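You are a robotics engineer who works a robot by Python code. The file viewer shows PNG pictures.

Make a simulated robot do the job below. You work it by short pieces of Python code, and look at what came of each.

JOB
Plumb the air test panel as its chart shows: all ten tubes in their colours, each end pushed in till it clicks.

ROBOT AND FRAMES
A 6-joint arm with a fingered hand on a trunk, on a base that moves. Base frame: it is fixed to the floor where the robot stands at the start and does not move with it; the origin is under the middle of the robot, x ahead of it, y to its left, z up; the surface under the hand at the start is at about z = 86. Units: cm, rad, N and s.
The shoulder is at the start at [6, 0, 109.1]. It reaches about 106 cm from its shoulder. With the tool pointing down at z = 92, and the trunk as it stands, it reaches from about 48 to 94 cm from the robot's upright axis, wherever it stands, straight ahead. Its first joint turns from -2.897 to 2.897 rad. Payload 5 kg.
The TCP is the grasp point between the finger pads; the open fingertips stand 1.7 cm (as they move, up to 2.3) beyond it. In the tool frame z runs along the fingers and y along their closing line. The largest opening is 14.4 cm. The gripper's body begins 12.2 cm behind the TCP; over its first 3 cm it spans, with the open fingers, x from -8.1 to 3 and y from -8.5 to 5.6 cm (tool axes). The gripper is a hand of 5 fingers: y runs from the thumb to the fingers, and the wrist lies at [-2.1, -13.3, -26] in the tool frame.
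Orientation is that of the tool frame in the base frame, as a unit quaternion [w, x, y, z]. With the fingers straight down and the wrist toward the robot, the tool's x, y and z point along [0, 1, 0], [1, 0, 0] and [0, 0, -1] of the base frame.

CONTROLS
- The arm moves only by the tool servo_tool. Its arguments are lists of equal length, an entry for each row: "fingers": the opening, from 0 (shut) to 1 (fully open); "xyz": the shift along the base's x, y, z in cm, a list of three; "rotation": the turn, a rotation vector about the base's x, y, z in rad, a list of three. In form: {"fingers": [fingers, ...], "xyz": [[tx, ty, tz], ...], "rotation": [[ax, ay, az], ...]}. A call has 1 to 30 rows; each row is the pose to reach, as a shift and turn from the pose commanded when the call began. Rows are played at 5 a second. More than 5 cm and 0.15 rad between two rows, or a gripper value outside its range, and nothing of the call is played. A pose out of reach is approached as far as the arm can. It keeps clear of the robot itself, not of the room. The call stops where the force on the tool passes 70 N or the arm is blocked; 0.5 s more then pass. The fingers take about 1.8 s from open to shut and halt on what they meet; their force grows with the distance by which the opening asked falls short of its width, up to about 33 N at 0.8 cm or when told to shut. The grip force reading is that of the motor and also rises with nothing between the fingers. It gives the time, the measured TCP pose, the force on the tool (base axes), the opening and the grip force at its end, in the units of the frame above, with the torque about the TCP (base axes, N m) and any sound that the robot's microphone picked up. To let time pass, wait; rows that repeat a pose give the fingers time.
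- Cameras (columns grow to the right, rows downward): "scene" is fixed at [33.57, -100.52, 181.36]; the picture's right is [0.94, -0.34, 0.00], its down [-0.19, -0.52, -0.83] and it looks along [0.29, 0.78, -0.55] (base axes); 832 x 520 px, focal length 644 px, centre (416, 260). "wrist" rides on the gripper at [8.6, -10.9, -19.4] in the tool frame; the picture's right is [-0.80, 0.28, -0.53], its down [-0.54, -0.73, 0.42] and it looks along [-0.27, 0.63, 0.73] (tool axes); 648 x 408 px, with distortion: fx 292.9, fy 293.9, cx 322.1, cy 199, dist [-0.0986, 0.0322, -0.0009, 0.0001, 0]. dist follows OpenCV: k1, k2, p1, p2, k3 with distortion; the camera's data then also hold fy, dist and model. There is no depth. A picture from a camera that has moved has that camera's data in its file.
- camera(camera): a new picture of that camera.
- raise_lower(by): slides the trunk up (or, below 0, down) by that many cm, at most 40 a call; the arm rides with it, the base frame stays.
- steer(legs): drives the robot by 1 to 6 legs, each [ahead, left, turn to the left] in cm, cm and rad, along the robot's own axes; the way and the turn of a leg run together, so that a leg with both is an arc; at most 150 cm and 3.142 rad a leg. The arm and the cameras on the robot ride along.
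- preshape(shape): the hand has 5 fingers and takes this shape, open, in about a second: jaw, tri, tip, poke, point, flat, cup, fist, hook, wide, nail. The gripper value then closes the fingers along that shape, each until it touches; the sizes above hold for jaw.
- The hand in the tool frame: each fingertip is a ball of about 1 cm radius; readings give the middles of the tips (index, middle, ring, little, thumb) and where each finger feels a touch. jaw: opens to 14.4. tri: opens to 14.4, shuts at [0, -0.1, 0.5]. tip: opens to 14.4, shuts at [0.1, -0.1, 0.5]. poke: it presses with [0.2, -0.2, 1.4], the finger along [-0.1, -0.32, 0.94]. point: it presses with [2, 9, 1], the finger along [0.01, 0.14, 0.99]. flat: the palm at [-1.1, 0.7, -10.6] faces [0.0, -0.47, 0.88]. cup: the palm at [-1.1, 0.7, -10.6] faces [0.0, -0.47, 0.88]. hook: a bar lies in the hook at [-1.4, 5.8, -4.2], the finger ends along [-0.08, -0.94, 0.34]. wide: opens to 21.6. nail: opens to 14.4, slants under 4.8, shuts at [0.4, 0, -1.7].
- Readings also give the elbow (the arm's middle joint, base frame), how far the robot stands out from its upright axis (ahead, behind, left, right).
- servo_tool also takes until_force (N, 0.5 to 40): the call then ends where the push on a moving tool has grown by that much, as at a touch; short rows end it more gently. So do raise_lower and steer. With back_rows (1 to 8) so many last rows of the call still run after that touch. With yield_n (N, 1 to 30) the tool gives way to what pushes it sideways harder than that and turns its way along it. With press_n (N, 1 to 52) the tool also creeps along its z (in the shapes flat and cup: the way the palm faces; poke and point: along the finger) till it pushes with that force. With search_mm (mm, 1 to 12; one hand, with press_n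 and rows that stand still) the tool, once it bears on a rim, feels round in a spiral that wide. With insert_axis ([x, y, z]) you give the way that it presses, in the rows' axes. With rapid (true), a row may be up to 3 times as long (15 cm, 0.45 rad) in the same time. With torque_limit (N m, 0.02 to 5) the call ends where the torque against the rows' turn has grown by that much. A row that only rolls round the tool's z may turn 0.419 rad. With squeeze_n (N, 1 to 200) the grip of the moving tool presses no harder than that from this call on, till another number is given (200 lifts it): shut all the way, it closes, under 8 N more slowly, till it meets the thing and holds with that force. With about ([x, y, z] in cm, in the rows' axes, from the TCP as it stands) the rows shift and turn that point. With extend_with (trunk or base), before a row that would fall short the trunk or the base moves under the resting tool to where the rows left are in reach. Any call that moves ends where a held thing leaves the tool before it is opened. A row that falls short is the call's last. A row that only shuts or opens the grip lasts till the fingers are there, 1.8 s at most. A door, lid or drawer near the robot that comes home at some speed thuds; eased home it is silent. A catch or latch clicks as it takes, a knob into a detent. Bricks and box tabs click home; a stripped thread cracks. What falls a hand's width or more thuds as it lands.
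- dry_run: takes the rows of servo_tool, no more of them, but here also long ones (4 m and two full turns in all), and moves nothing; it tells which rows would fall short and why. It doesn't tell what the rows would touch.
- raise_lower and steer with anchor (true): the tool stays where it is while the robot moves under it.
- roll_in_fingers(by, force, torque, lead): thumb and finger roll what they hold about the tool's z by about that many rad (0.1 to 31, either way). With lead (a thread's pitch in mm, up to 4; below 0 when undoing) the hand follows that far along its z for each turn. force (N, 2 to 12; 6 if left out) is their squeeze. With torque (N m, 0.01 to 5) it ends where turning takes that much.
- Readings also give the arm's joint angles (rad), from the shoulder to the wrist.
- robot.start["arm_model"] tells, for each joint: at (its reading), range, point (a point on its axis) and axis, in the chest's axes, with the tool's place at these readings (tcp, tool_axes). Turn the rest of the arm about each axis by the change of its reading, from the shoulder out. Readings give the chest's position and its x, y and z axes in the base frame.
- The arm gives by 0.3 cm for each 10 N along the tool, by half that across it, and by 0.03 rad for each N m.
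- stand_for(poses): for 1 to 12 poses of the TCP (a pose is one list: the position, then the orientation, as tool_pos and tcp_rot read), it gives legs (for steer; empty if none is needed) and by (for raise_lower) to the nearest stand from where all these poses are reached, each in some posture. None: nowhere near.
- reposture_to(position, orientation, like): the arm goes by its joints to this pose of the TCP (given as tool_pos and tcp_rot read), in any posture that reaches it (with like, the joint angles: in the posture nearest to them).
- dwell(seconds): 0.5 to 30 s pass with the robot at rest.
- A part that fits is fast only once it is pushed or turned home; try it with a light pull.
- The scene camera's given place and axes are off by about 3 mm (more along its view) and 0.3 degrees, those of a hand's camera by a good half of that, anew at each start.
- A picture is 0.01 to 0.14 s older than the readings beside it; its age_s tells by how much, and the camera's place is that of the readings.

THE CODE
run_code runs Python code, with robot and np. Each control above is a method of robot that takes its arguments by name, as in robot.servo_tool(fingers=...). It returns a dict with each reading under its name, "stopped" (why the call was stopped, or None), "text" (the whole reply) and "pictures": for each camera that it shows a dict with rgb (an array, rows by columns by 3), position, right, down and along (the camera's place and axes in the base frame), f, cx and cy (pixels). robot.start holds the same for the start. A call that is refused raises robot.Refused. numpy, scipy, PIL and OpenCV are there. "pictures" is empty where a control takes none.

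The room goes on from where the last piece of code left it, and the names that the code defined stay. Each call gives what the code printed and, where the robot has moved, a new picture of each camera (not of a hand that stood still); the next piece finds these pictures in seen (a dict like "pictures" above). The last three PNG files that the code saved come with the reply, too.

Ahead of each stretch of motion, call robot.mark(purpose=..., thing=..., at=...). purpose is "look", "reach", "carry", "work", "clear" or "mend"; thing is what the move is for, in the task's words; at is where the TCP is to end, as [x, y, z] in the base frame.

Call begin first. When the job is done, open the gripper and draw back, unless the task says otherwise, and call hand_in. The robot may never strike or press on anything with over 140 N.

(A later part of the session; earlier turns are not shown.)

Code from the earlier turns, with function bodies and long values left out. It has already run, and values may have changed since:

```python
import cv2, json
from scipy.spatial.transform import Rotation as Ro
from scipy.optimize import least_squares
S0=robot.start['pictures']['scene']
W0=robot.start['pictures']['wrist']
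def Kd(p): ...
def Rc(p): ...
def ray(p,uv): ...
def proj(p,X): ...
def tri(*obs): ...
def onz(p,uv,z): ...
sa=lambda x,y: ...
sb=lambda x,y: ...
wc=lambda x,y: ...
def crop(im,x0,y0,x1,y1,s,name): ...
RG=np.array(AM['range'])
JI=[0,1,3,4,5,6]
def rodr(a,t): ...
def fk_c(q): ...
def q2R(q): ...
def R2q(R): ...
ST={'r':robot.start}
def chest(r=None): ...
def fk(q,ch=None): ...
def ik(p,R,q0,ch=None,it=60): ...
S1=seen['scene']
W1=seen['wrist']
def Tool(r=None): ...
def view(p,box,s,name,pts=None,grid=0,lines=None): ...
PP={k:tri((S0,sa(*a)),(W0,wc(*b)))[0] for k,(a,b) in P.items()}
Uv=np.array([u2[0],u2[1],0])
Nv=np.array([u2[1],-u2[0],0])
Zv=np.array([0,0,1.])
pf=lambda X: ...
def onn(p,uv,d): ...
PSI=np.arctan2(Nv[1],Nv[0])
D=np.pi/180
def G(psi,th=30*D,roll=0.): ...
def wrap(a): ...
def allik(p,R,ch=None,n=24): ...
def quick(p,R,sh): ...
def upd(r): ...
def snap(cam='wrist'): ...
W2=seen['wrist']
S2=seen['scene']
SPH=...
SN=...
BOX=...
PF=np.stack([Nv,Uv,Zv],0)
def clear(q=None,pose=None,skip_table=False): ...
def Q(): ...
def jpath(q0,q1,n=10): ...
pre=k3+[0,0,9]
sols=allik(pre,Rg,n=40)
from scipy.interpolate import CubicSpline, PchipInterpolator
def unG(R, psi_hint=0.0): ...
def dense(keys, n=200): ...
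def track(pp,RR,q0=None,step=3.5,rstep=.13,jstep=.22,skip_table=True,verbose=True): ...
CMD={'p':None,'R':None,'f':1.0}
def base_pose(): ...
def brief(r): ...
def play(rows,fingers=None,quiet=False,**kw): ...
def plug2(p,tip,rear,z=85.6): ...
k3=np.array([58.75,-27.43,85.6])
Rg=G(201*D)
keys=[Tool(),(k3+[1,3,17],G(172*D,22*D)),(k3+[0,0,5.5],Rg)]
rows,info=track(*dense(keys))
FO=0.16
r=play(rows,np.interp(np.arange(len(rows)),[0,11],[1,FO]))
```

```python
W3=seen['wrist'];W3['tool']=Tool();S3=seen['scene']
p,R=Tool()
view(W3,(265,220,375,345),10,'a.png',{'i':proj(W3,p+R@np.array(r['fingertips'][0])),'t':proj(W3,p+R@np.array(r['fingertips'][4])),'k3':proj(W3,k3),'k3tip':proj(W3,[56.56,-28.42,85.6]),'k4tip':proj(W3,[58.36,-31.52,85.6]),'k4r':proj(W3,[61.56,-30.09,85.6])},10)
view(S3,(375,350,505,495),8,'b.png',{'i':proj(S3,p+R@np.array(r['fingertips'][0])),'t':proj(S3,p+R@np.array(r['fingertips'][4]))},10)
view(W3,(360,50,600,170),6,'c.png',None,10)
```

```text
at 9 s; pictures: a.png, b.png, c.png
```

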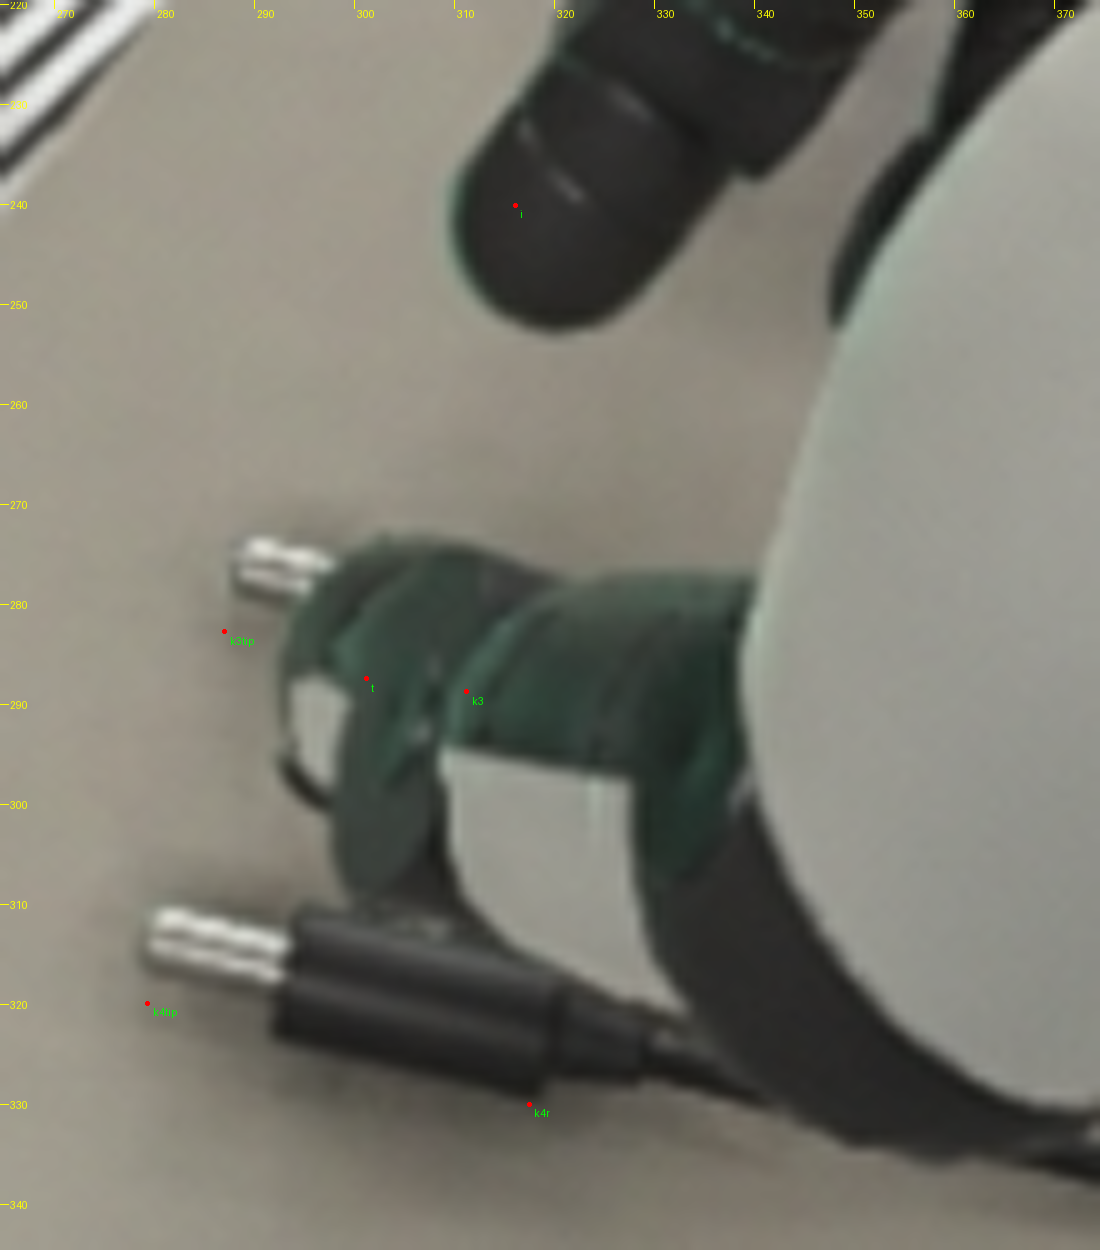

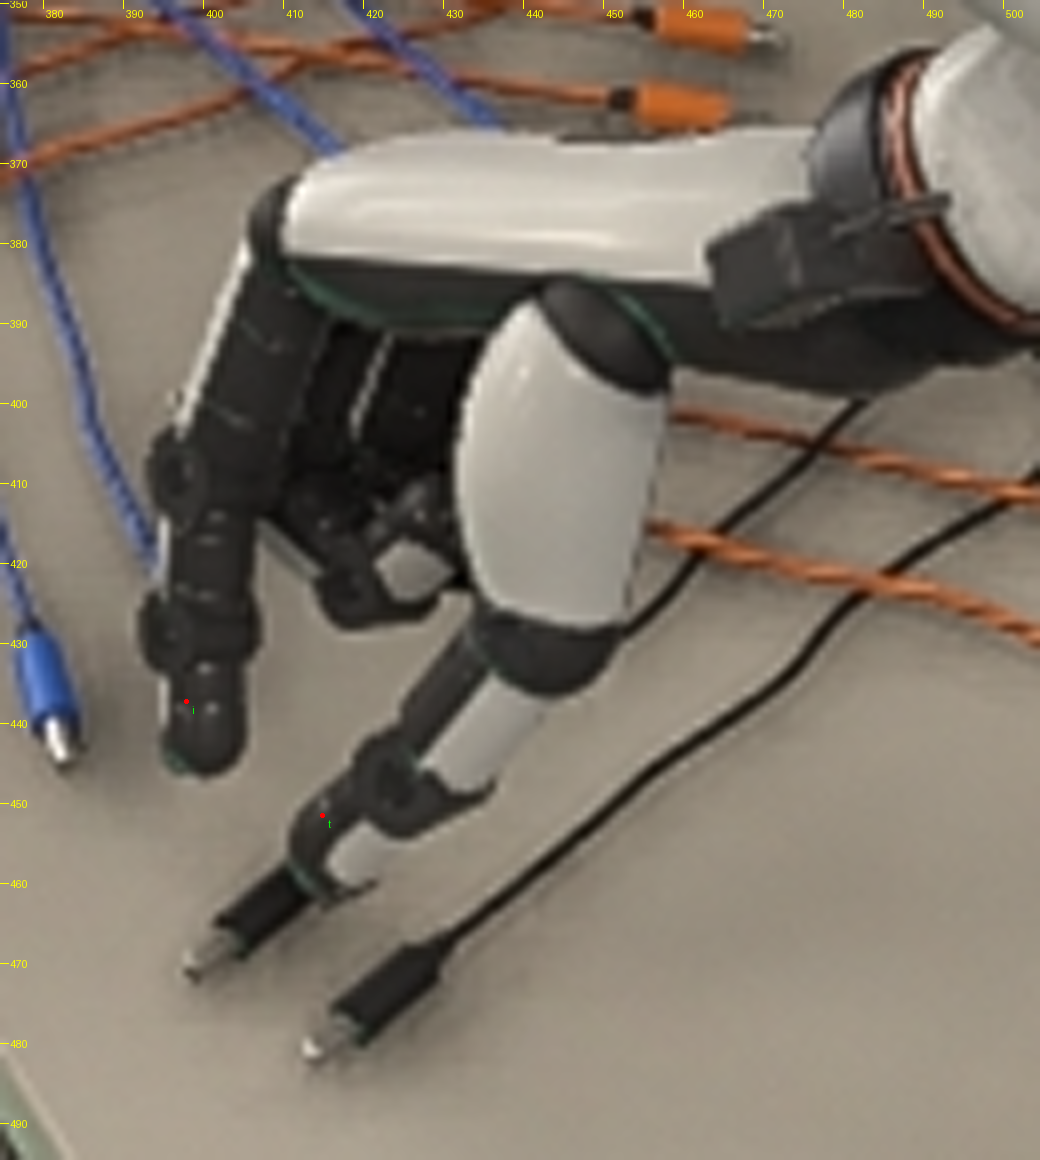

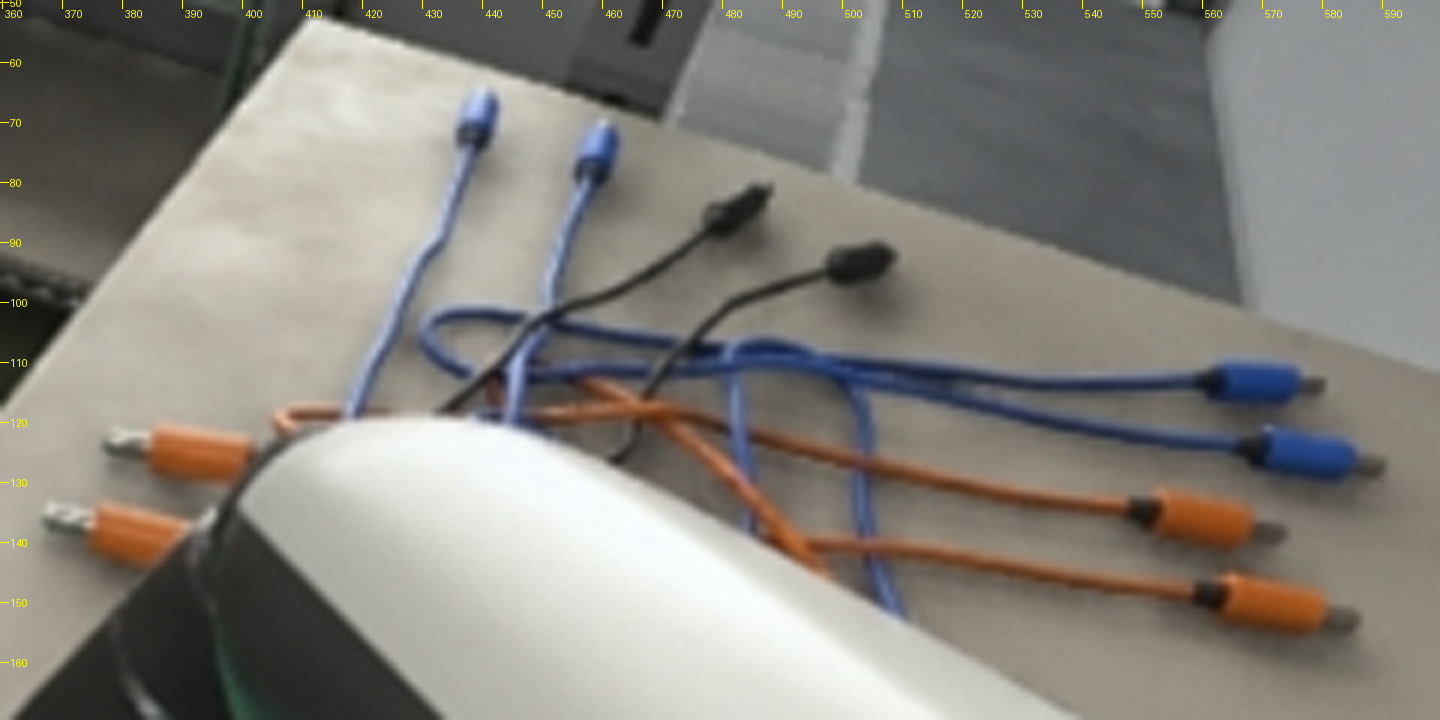

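```python
def score(im,col):
    f=im.astype(np.float32); r_,g_,b_=f[...,0],f[...,1],f[...,2]
    if col=='blue': return b_-r_
    if col=='orange': return r_-b_-(g_-b_)*0.8
    if col=='black': return 160-f.mean(-1)
def blob(p,uv,col,rad,up=6,op=0.0,frac=.5,ret=False):
    h=int(rad*2+4);x0=int(round(uv[0]))-h;y0=int(round(uv[1]))-h;H,Wd=p['rgb'].shape[:2]
    if x0<0 or y0<0 or x0+2*h+1>Wd or y0+2*h+1>H: return None
    s=cv2.resize(score(p['rgb'][y0:y0+2*h+1,x0:x0+2*h+1],col),None,fx=up,fy=up,interpolation=cv2.INTER_CUBIC)
    yy,xx=np.mgrid[:s.shape[0],:s.shape[1]];cx=(uv[0]-x0+.5)*up-.5;cy=(uv[1]-y0+.5)*up-.5
    near=np.hypot(xx-cx,yy-cy)<rad*up
    hi=np.percentile(s[near],85);lo=np.percentile(s,35)
    if hi-lo<25: return None
    m=(s>lo+(hi-lo)*frac).astype(np.uint8)
    if op>0:
        k=int(op*up)|1; m=cv2.morphologyEx(m,cv2.MORPH_OPEN,cv2.getStructuringElement(cv2.MORPH_ELLIPSE,(k,k)))
    n,lab=cv2.connectedComponents(m)
    if n<2: return None
    i=1+np.argmax([(near&(lab==j)).sum() for j in range(1,n)])
    hull=cv2.convexHull(np.argwhere(lab==i)[:,::-1].astype(np.int32)); M=cv2.moments(hull)
    if M['m00']==0: return None
    c=np.array([(M['m10']/M['m00']+.5)/up-.5+x0,(M['m01']/M['m00']+.5)/up-.5+y0])
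    if ret: return c,M['m00']/up**2,(hull.reshape(-1,2)+.5)/up-.5+[x0,y0]
    return c,M['m00']/up**2
CAL={'wrist':np.zeros(6),'scene':np.zeros(6)}
def kind(p): return 'wrist' if 'dist' in p and p['f']<400 else 'scene'
def cal(p,c=None,e=None):
    p=p.get('raw',p); c=CAL[kind(p)] if c is None else c
    R=Rc(p); pos=np.array(p['position'],float)+R@c[:3]; R=R@Ro.from_rotvec(c[3:]).as_matrix()
    if e is not None: pos=pos+e[:3]; R=Ro.from_rotvec(e[3:]).as_matrix()@R
    o=dict(p);o.update(position=pos,right=R[:,0],down=R[:,1],along=R[:,2],raw=p);return o
PICS={'S':S0,'W0':W0,'W2':W2,'W3':W3}
OBS=[];LM={}
for k,(a,b) in Q_.items() if 'Q_' in globals() else []: pass
SL={'b1':(75.96,26.98),'b2':(77.99,23.73),'o1':(75.57,17.31),'o2':(77.67,14.48),'b3':(55.07,24.24),'b4':(51.1,23.29),'o3':(53.12,-.91),'o4':(53.58,-4.7),'o5':(80.18,-3.69),'o6':(78.36,-6.53),'b5':(73.99,-7.77),'b6':(70.27,-8.8),'o7':(66.2,-10.75),'o8':(63.85,-13.54),'b7':(56,-19.5),'b8':(59.6,-19.35)}
for k,v in SL.items(): LM[k]=np.array([*v,85.7])
for k,v in PP.items(): LM[k]=v+.15*Nv
vis={'S':list(LM),'W0':[k for k in SL if k not in('b7','b8')]+['gateA','gateB','shoeA','shoeB','reg','1A','1B','2A','2B','P','X'],
 'W2':[k for k in SL if k not in('b3','b4')]+['gateA','gateB','shoeA','shoeB','reg','1A','1B','2A','2B','3A','3B','4A','4B','P','X'],'W3':['b1','b2','o1','o2','b3','b4']}
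man={('W3','b1'):(568.5,113.3),('W3','b2'):(577.5,125),('W3','o1'):(560,136),('W3','o2'):(571.5,150),('W3','b3'):(459,74.5),('W3','b4'):(439,68.5)}
ims=[]
for pn,ks in vis.items():
    p=PICS[pn];pts={}
    for k in ks:
        uv=man.get((pn,k),proj(p,LM[k])); z=(LM[k]-p['position'])@p['along']; sc_=p['f']/z
        col='orange' if k[0]=='o' else 'blue'
        b=blob(p,uv,col,max(3,1.1*sc_),op=0.6*sc_ if k in SL else 0)
        if b: b=blob(p,b[0],col,max(2.5,0.9*sc_),op=0.6*sc_ if k in SL else 0)
        if b: OBS.append((pn,k,b[0],.35)); pts[k]=b[0]
    if pn=='S': view(p,(290,160,620,460),4,'a.png',pts)
    if pn=='W2': view(p,(40,50,360,408),4,'b.png',pts)
OBS+=[('S','k4tip',(413.3,481),.6),('W3','k4tip',(279.6,313.2),.6),('S','k3tip',(398,470.3),.6),('W3','k3tip',(288.7,275.8),.6),('S','k4',(423.2,473.5),.5),('W3','k4',(306.3,320.2),.6)]
LM.update(k4tip=np.array([58.36,-31.52,85.6]),k3tip=np.array([56.56,-28.42,85.6]),k4=np.array([60.5,-30.6,85.6]))
FLAT=list(SL)+['k4tip','k3tip','k4']
def fastproj(p,X,c,e):
    R=Rc(p); pos=p['position']+R@c[:3]+e[:3]; R=Ro.from_rotvec(e[3:]).as_matrix()@R@Ro.from_rotvec(c[3:]).as_matrix()
    Y=(X-pos)@R; x=Y[:,0]/Y[:,2];y=Y[:,1]/Y[:,2]; d=p.get('dist',np.zeros(5)); r2=x*x+y*y; k=1+d[0]*r2+d[1]*r2*r2
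    xd=x*k+2*d[2]*x*y+d[3]*(r2+2*x*x); yd=y*k+d[2]*(r2+2*y*y)+2*d[3]*x*y
    return np.stack([xd*p['f']+p['cx'],yd*p.get('fy',p['f'])+p['cy']],1)
ERR={}
def BA(verbose=True):
    ks=list(LM);ix={k:i for i,k in enumerate(ks)};pn=[n for n in PICS if any(o[0]==n for o in OBS)]
    grp={n:[o for o in OBS if o[0]==n] for n in pn}
    gi={n:np.array([ix[o[1]] for o in g]) for n,g in grp.items()};gu={n:np.array([o[2] for o in g]) for n,g in grp.items()};gs={n:np.array([o[3] for o in g]) for n,g in grp.items()}
    fl=[ix[k] for k in FLAT];po=[ix[k] for k in PP]
    x0=np.r_[CAL['wrist'],CAL['scene'],85.7,85.8,PSI,np.concatenate([ERR.get(n,np.zeros(6)) for n in pn]),np.concatenate([LM[k] for k in ks])]
    def un(x): return x[:6],x[6:12],x[12:15],x[15:15+6*len(pn)].reshape(-1,6),x[15+6*len(pn):].reshape(-1,3)
    def res(x):
        cw,cs,g,E,L=un(x);o=[cw/np.r_[[.2]*3,[.004]*3],cs/np.r_[.3,.3,.6,[.006]*3]]
        for n,e in zip(pn,E):
            w=kind(PICS[n])=='wrist'
            o.append(((fastproj(PICS[n],L[gi[n]],cw if w else cs,e)-gu[n])/gs[n][:,None]).ravel()); o.append(e/(np.r_[[.06]*3,[.0015]*3] if w else 1e-4))
        o.append((L[fl,2]-g[0])/.05); o.append((L[po,0]*np.cos(g[2])+L[po,1]*np.sin(g[2])-g[1])/.03)
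        z=lambda *a:np.diff([L[ix[k],2] for k in a])/.02
        o+=[z('gateB','gateA','pushA','pushB'),z('shoeB','shoeA','flapA','flapB'),z('1A','2A','3A','4A'),z('1B','2B','3B','4B'),z('P','X'),z('reg','sw')]
        return np.concatenate(o)
    s=least_squares(res,x0,loss='soft_l1',x_scale='jac',max_nfev=30); cw,cs,g,E,L=un(s.x)
    CAL['wrist'],CAL['scene']=cw,cs
    for k,v in zip(ks,L): LM[k]=v
    for n,e in zip(pn,E): ERR[n]=e
    if verbose:
        print('wrist',cw[:3],cw[3:]*57.3,'scene',cs[:3],cs[3:]*57.3,'zplug,nport,psi',g[:2],g[2]*57.296)
        for n,e in zip(pn,E):
            d=np.linalg.norm(fastproj(PICS[n],L[gi[n]],CAL[kind(PICS[n])],e)-gu[n],axis=1); print(n,len(d),round(np.median(d),2),e[:3],e[3:]*57.3,[(o[1],round(x,1)) for o,x in zip(grp[n],d) if x>.9])
    return g
g=BA()
for k in list(PP)+['k3tip','k4tip','k4']: print(k,LM[k],pf(LM[k]))
```

```text
wrist [-0.36  0.07  0.2 ] [-0.46  0.03  0.03] scene [-0.11  0.18 -0.14] [ 0.21 -0.01  0.19] zplug,nport,psi [86.15 85.31] 9.360349792007225
S 39 0.19 [-0. -0. -0.] [ 0.  0. -0.] []
W0 25 0.14 [-0.01  0.01  0.04] [ 0.01 -0.03  0.  ] []
W2 28 0.11 [ 0.02  0.01 -0.04] [ 0.02 -0.05 -0.05] []
W3 9 0.19 [ 0.01 -0.02 -0.03] [-0.    0.02  0.08] []
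gateB [ 82.51  23.97 112.  ] [ 85.35   9.92 112.  ]
gateA [ 84.31  13.08 111.99] [ 85.31  -1.12 111.99]
shoeB [ 82.52  23.97 101.96] [ 85.35   9.92 101.96]
shoeA [ 84.31  13.1  101.96] [ 85.31  -1.11 101.96]
reg [83.49 18.07 91.21] [85.33  3.94 91.21]
1A [ 85.59   5.29 103.45] [ 85.28  -9.02 103.45]
1B [85.59  5.29 97.9 ] [85.28 -9.02 97.9 ]
2A [ 86.31   0.91 103.45] [ 85.26 -13.46 103.45]
2B [86.32  0.9  97.9 ] [ 85.27 -13.46  97.9 ]
P [86.01  2.74 91.17] [ 85.27 -11.61  91.17]
X [87.33 -5.21 91.17] [ 85.24 -19.66  91.17]
sw [ 89.86 -20.6   91.21] [ 85.18 -35.26  91.21]
3A [ 87.04  -3.46 103.45] [ 85.25 -17.88 103.45]
3B [87.03 -3.45 97.9 ] [ 85.25 -17.87  97.9 ]
4A [ 87.76  -7.82 103.45] [ 85.24 -22.3  103.45]
4B [87.76 -7.8  97.9 ] [ 85.24 -22.29  97.9 ]
pushA [ 89.03 -15.56 112.  ] [ 85.2  -30.15 112.  ]
pushB [ 90.84 -26.54 112.  ] [ 85.17 -41.28 112.  ]
flapA [ 89.04 -15.63 101.95] [ 85.2  -30.22 101.95]
flapB [ 90.84 -26.54 101.95] [ 85.16 -41.28 101.95]
k3tip [ 56.3  -28.41  86.15] [ 50.79 -37.38  86.15]
k4tip [ 58.02 -31.57  86.16] [ 51.96 -40.78  86.16]
k4 [ 60.22 -30.6   86.15] [ 54.3  -40.19  86.15]
at 9 s; pictures: a.png, b.png
```

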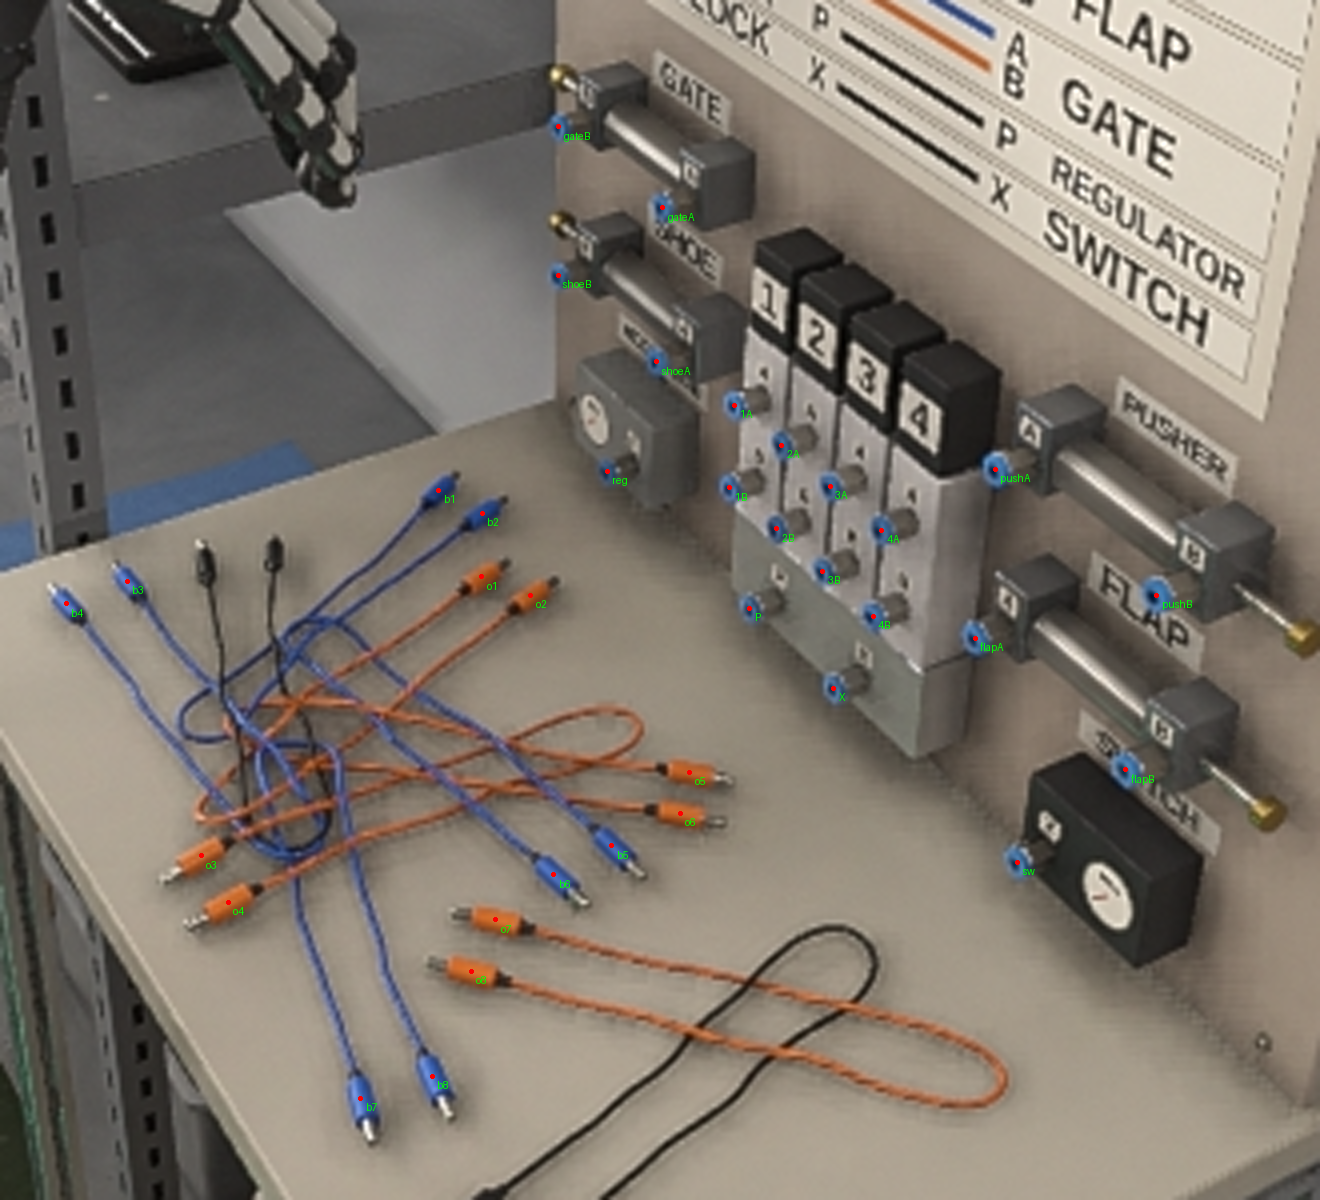

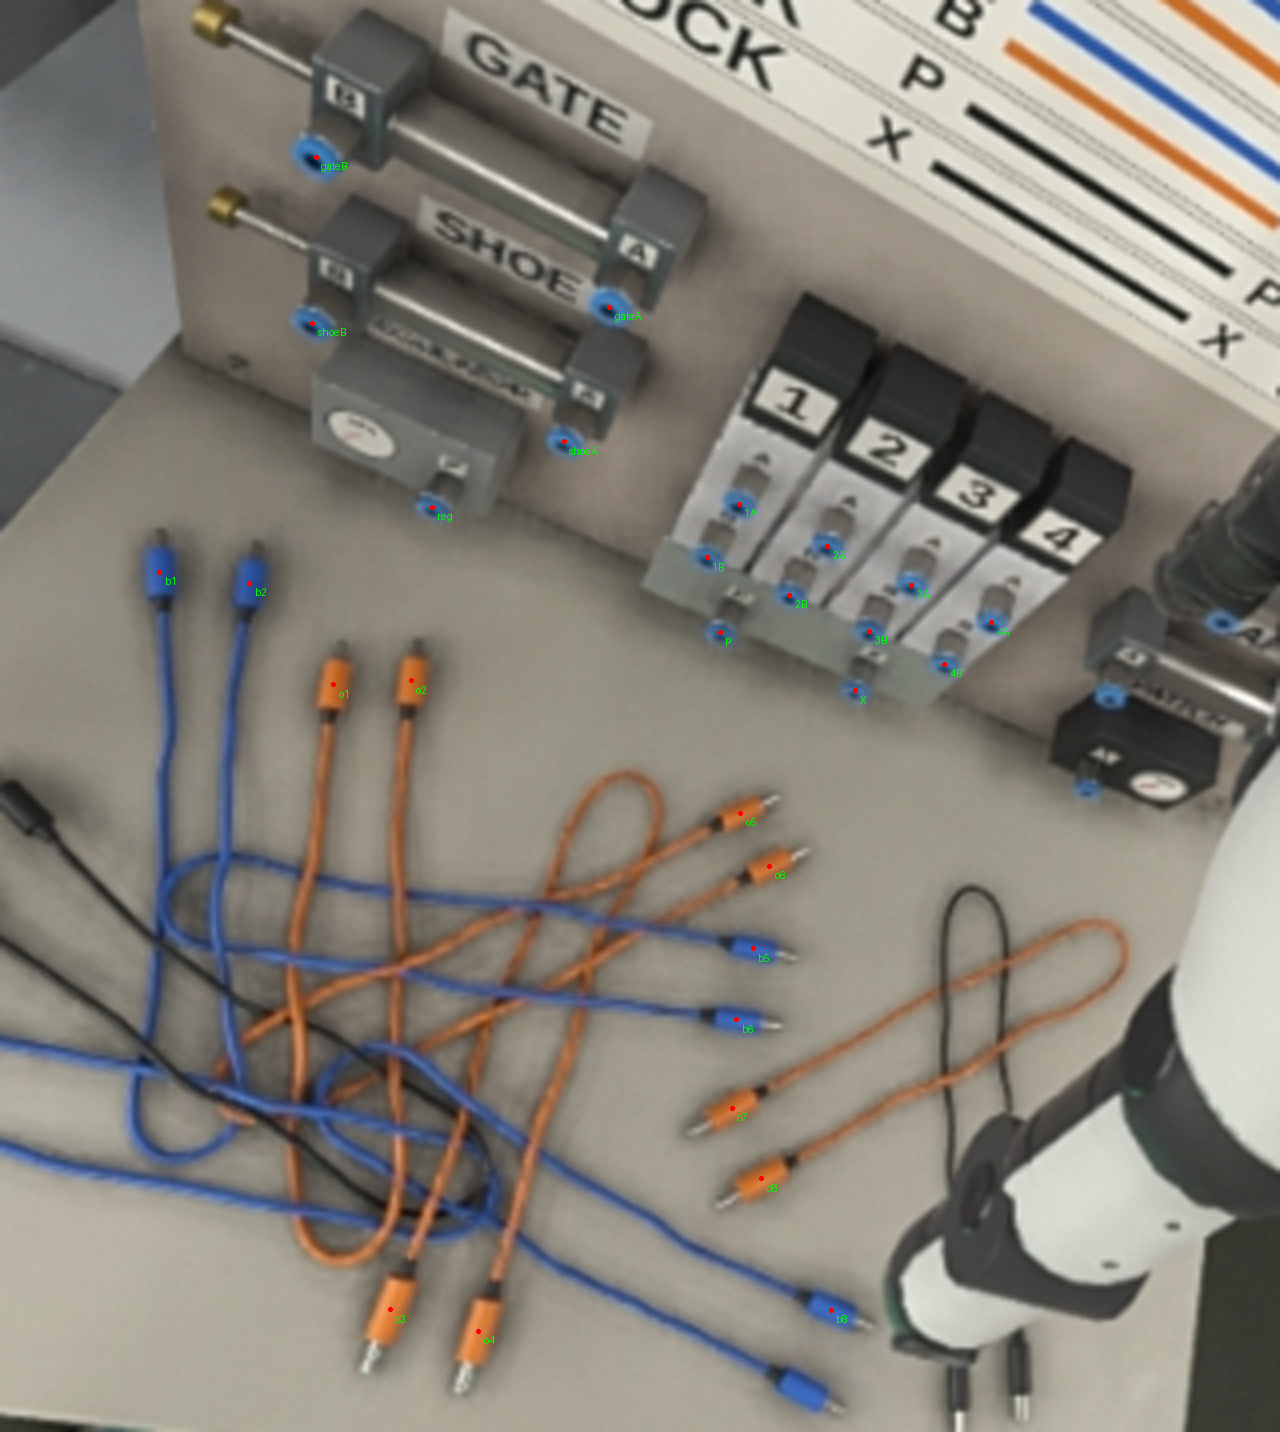

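```python
ZP=86.15
Wc=cal(W3);Sc=cal(S2)
a=onz(Wc,(279.6,313.2),ZP);b=onz(Wc,(292.8,317),ZP);c_=onz(Wc,(319.8,323.4),ZP)
print('tip len',np.linalg.norm(a-b),'sleeve',np.linalg.norm(b-c_),'dir',np.degrees(np.arctan2(*(a-c_)[1::-1])))
k3=onz(Sc,(407.7,462.6),ZP); print(k3, LM['k3tip']+LM['k4']-LM['k4tip'])
print(proj(Wc,Tool()[0]+Tool()[1]@np.array(r['fingertips'][0])))
PIN=np.array([0.1,-0.1,0.5])
def grasp_pose(c,psi,th=30*D,back=.15,h=.35,side=0.,roll=0.):
    R=G(psi,th,roll); d=np.array([np.cos(psi),np.sin(psi),0]); l=np.cross(Zv,d)
    return np.array(c)-back*d+side*l+[0,0,h]-R@PIN,R
k3=(k3+LM['k3tip']+LM['k4']-LM['k4tip'])/2
pg,Rg=grasp_pose(k3,204.5*D,side=-.1)
rows,info=track(*dense([base_pose(),(pg+[0,0,2.2],Rg),(pg+[0,0,.7],Rg)]),step=2)
r=play(rows,0.15)
r=play([(pg+[0,0,z],Rg) for z in (.5,.35,.2,.05,-.1,-.25,-.4)],0.15,until_force=2.0)
print(pg,r['fingertips'])
```

```text
tip len 1.2088737886245833 sleeve 2.409838123676592 dir -155.50559887551842
[ 58.49 -27.46  86.15] [ 58.5  -27.44  86.14]
[320.12 237.23]
{'ok': True, 'n': 4, 'lim': 0.09, 'minj6': 2.01, 'clear': (3.0, 'table:lit'), 'qend': array([ 0.36,  0.95,  0.  ,  1.35, -0.52,  2.01, -2.9 ])}
t=10.1 pos=[58.86, -27.13, 87.91] F=[0.6, -0.6, 2.7] T=[-0.1, -0.02, -0.02] w=2.15 g=0.1 q=[0.365, 0.948, 0.0, 1.347, -0.531, 2.019, -2.902] stop=None | touch: [-, -, -, -, [-0.82, -2.46, 1.55]] | joints allow a turn about the tool's z of: [1.745, 0.0]
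t=11.1 pos=[58.88, -27.09, 87.93] F=[0.7, -0.2, 2.1] T=[-0.03, -0.01, -0.03] w=2.24 g=0.1 q=[0.365, 0.946, 0.0, 1.349, -0.529, 2.018, -2.902] stop=stopped in row 2: the force on the tool changed by as much as was asked; the commanded pose now lies on the row's line, as far along as the tool got | touch: [-, -, -, -, [-0.9, -2.46, 1.61]] | joints allow a turn about the tool's z of: [1.745, 0.0] | stopped in row 2: the force on the tool changed by as much as was asked; the commanded pose now lies on the row's line, as far along as the tool got
[ 58.86 -27.06  86.88] [[0.14, 2.13, 0.55], [-1.2, -0.5, -6.78], [-3.47, -1.03, -7.85], [-5.14, -1.1, -8.93], [0.07, -2.21, 0.39]]
at 11 s; pictures: scene, wrist
```

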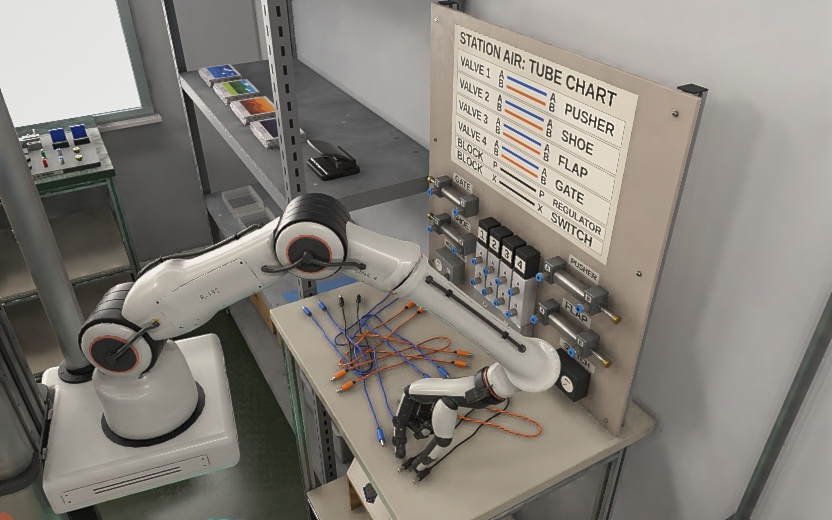

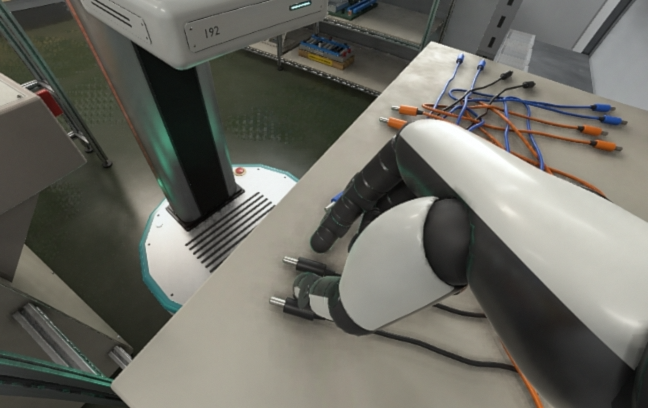

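```python
W4=seen['wrist'];W4['tool']=Tool();S4=seen['scene']
p,R=Tool();Wc=cal(W4);Sc=cal(S4)
tp=p+R@np.array([-.87,-2.46,1.58]);print(tp)
view(W4,(260,220,370,335),10,'a.png',{'i':proj(Wc,p+R@np.array(r['fingertips'][0])),'t':proj(Wc,p+R@np.array(r['fingertips'][4])),'k3':proj(Wc,k3),'k3tip':proj(Wc,LM['k3tip']),'k4tip':proj(Wc,LM['k4tip']),'touch':proj(Wc,tp)},10)
view(S4,(380,420,460,495),14,'b.png',{'i':proj(Sc,p+R@np.array(r['fingertips'][0])),'t':proj(Sc,p+R@np.array(r['fingertips'][4])),'touch':proj(Sc,tp)},10)
```

```text
[ 59.86 -29.34  86.12]
at 11 s; pictures: a.png, b.png
```

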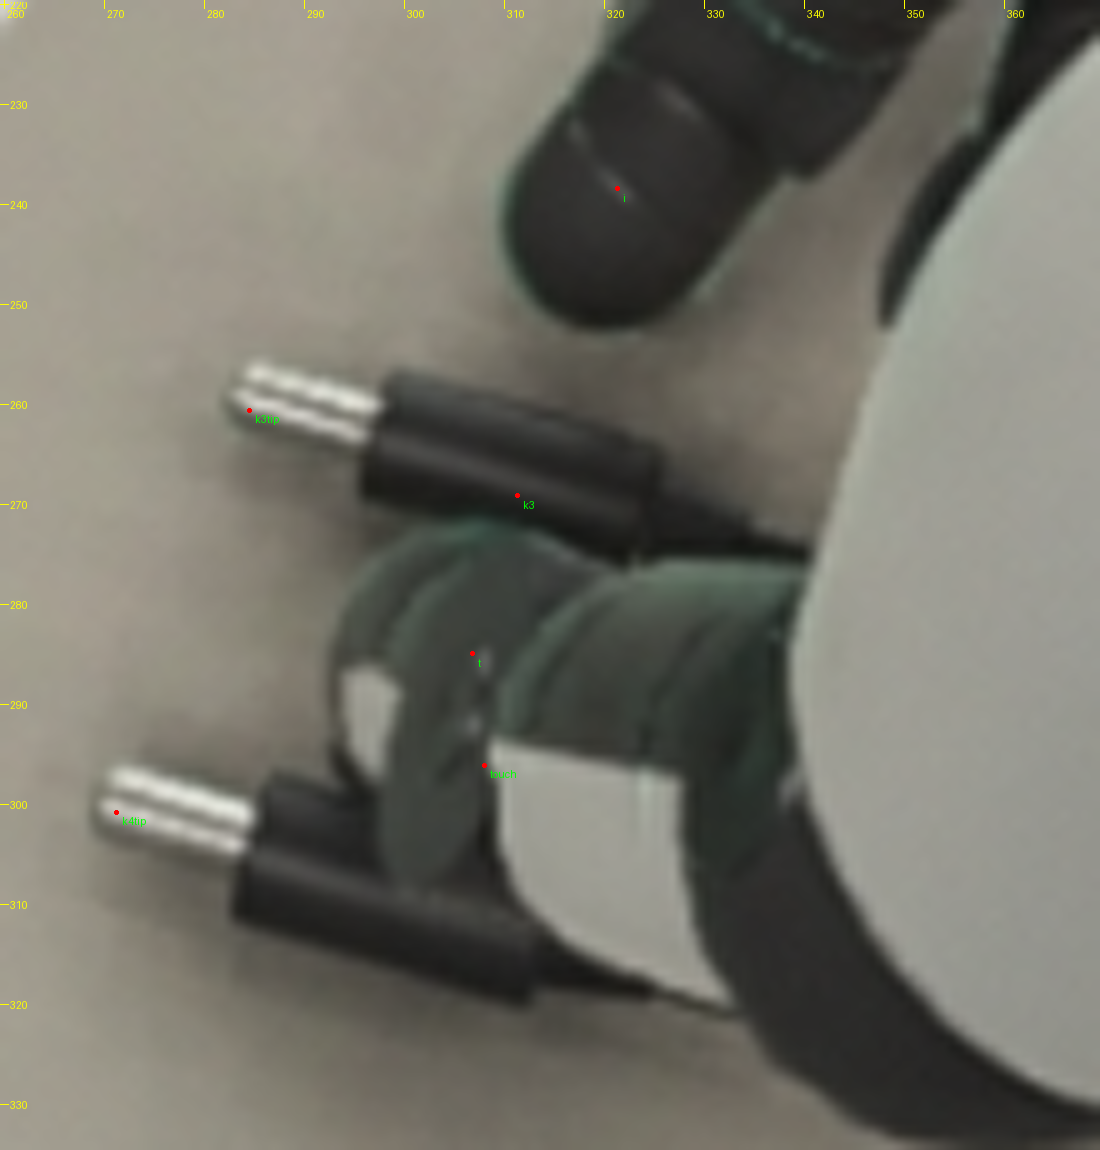

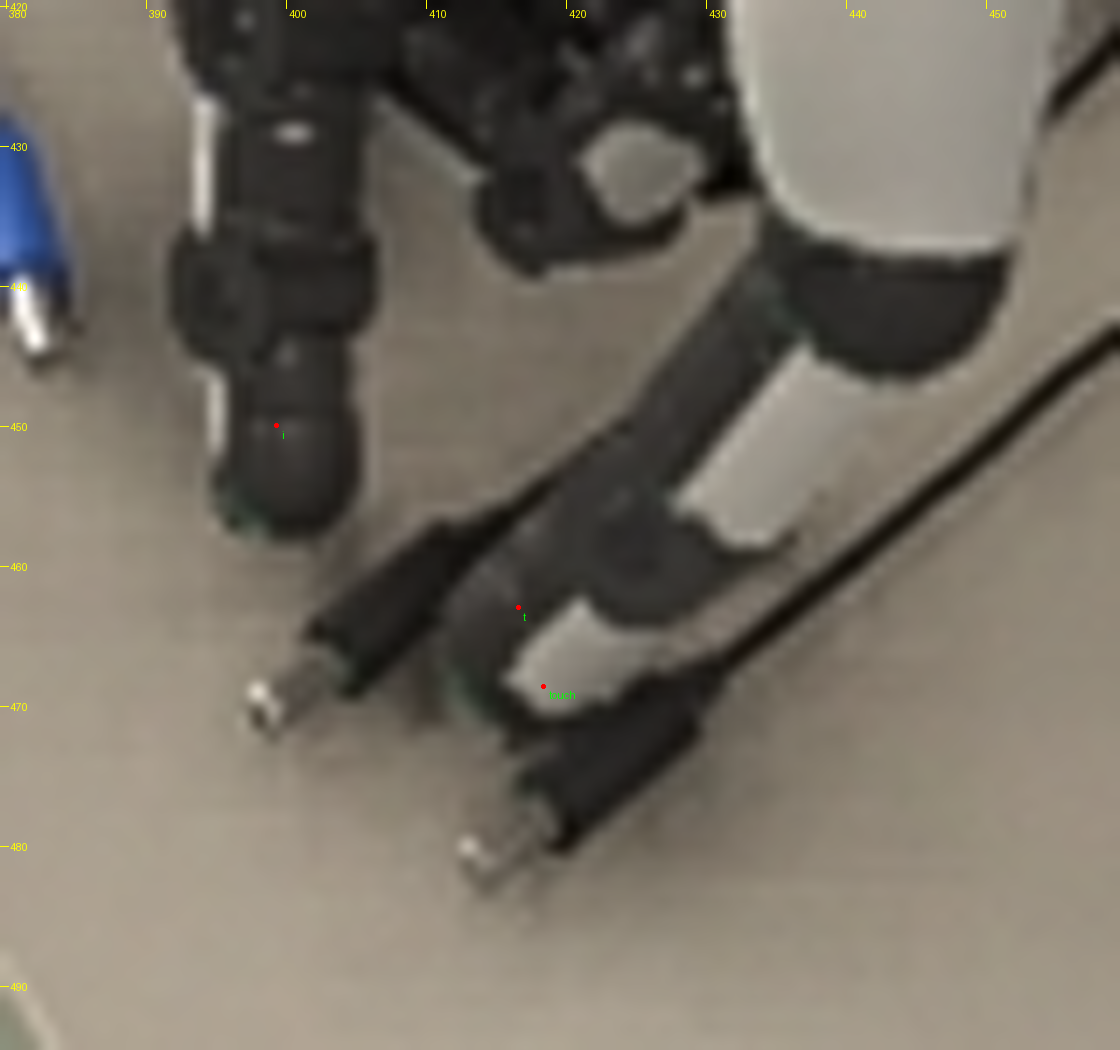

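```python
def addpic(name,p,ks,sig=.35,show=None):
    PICS[name]=p.get('raw',p); pc=cal(p); pts={}
    for k in ks:
        z=(LM[k]-pc['position'])@pc['along']
        if z<3: continue
        uv=proj(pc,LM[k]); sc_=p['f']/z; col='orange' if k[0]=='o' else 'blue'
        b=blob(p,uv,col,max(3,1.0*sc_),op=0.6*sc_ if k in SL else 0)
        if b: b=blob(p,b[0],col,max(2.5,0.9*sc_),op=0.6*sc_ if k in SL else 0)
        if b: OBS.append((name,k,b[0],sig)); pts[k]=b[0]
    return pts
print(addpic('W4',W4,['b1','b2','o1','o2','b3','b4','o3']))
OBS+=[('W4','k3tip',(283.2,258.6),.6),('W4','k4tip',(269.8,299.3),.6),('W4','k4',(298.3,308.8),.6),('W4','k3',(310.6,266.6),.6),('S','k3',(407.7,462.6),.5)]
LM['k3']=k3.copy();FLAT.append('k3')
g=BA()
print(LM['k3'],LM['k4'],pf(LM['1A'])-pf(LM['4B']))
p,R=Tool();print('k3 in tool',(LM['k3']-p)@R)
```

```text
{'b1': array([602.6 , 107.06]), 'b2': array([611.9 , 119.48]), 'o1': array([591.81, 129.75]), 'o2': array([605.25, 144.68]), 'b3': array([481.71,  63.12]), 'b4': array([460.49,  56.99]), 'o3': array([407.64, 109.83])}
wrist [-0.17 -0.05  0.01] [-0.36  0.09 -0.07] scene [-0.03 -0.04  0.17] [ 0.27 -0.05  0.04] zplug,nport,psi [86.74 85.18] 9.482014317477704
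S 40 0.16 [-0.  0.  0.] [ 0. -0.  0.] []
W0 25 0.14 [-0.01 -0.01  0.04] [-0.01 -0.03 -0.04] []
W2 28 0.11 [ 0.02  0.01 -0.03] [ 0.04 -0.02 -0.05] []
W3 9 0.18 [-0.07 -0.02  0.02] [ 0.02 -0.01  0.14] []
W4 11 0.15 [ 0.05  0.01 -0.02] [-0.02 -0.05  0.01] []
[ 58.63 -27.33  86.74] [ 60.34 -30.54  86.74] [ 0.01 13.22  5.51]
k3 in tool [-0.31 -0.12  1.2 ]
at 11 s; pictures: none, as the robot has not moved
```

```python
ZP=86.73;ZT=86.13
BOX['table']=((46.7,-51.5,80),(100.8,20,ZT))
p,R=Tool(); d=np.array([np.cos(204.5*D),np.sin(204.5*D),0])
r=play([(p-.3*d+[0,0,.06],R)]*4,[.14,.1,0,0],squeeze_n=20)
print(r['fingertips'])
W5=snap();view(W5,(260,220,370,335),10,'a.png',None,10)
```

```text
t=12.9 pos=[59.07, -27.03, 87.87] F=[-0.8, 0.3, 2.9] T=[0.0, -0.01, -0.02] w=0.22 g=5.2 q=[0.363, 0.949, 0.0, 1.339, -0.532, 2.028, -2.906] stop=None | mean force: [-0.05, 0.16, 0.61] | touch: [[-0.13, 0.31, 0.96], -, -, -, [-0.24, -0.5, 0.95]] | joints allow a turn about the tool's z of: [1.745, 0.0]
[[0.27, 0.78, 0.51], [-1.21, -0.5, -6.87], [-3.63, -1.02, -8.02], [-5.17, -1.18, -8.86], [0.01, -1.24, 0.34]]
at 13 s; pictures: scene, wrist, a.png
```

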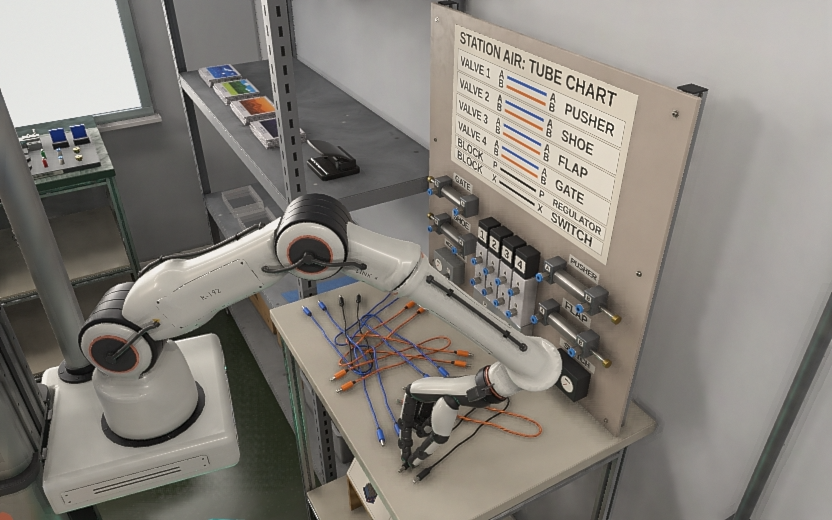

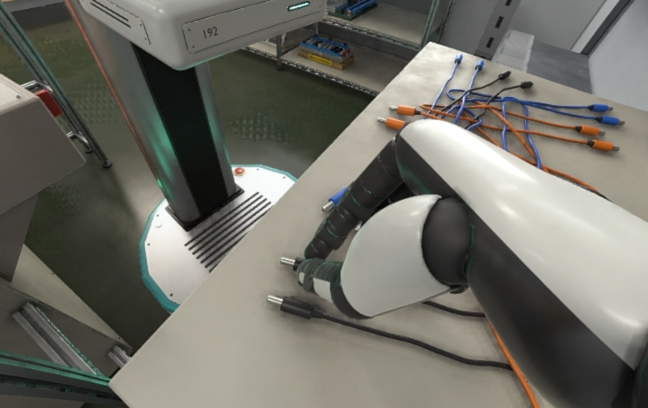

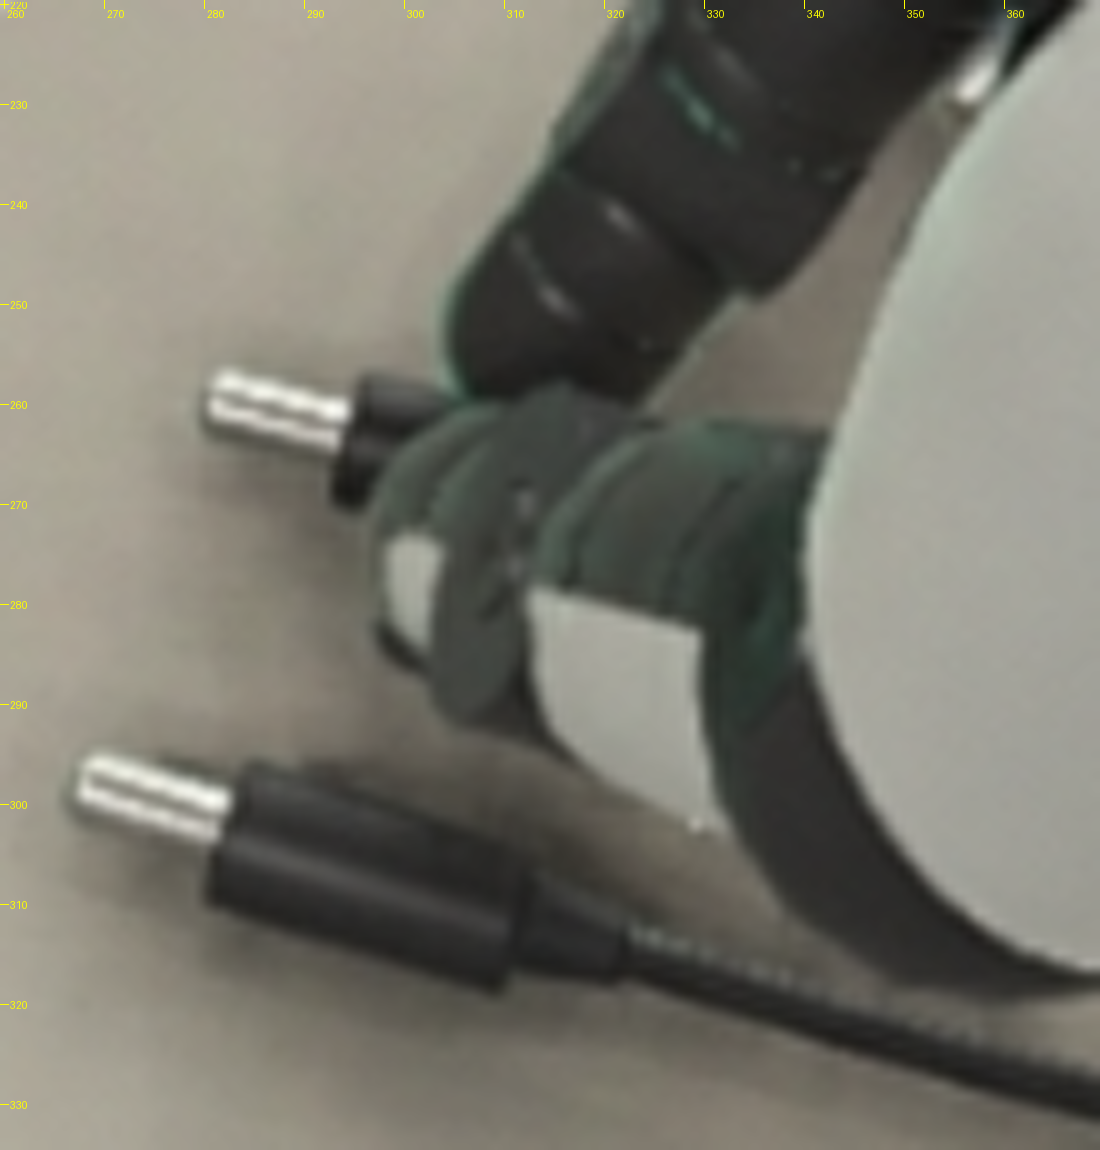

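```python
def ontool(pc,T,uv,ax,val):
    o,v=ray(pc,uv); p,R=T; o=(o-p)@R; v=v@R; return o+v*(val-o[ax])/v[ax]
T1=W1['tool'];T2=W2['tool']
Sc=cal(S1)
for n,uv in {'MCP':(347,163),'PIP':(346.5,190),'DIP':(327,192),'tip':(319.5,179),'lowPIP':(347,195),'lowDIP':(328,195.5)}.items(): print(n,ontool(Sc,T1,uv,0,-6.3),ontool(Sc,T1,uv,0,-5.5))
Sc=cal(S2);p,R=T2
view(S2,(345,90,455,205),10,'a.png',{i:proj(Sc,p+R@np.array(t)) for i,t in enumerate([[0.15, 7.58, 0.62], [-1.26, -0.51, -6.72], [-3.57, -1.04, -7.71], [-5.09, -1.12, -8.7], [-0.03, -8.19, 0.3]])},10)
Sc=cal(S3)
for n,uv in {'midDIP':(418,424),'midDIPlow':(419,428.5),'midPIP':(403,409)}.items(): print(n,ontool(Sc,W3['tool'],uv,0,-1.3))
```

```text
MCP [ -6.3    3.51 -10.59] [ -5.5    3.69 -10.22]
PIP [-6.3   3.1  -5.54] [-5.5   3.29 -5.12]
DIP [-6.3  -0.35 -5.76] [-5.5  -0.2  -5.34]
tip [-6.3  -1.44 -8.42] [-5.5  -1.3  -8.03]
lowPIP [-6.3   3.13 -4.55] [-5.5   3.31 -4.13]
lowDIP [-6.3  -0.23 -5.06] [-5.5  -0.07 -4.64]
midDIP [-1.3   0.81 -3.77]
midDIPlow [-1.3   0.23 -3.22]
midPIP [-1.3   5.13 -4.06]
at 13 s; pictures: a.png
```

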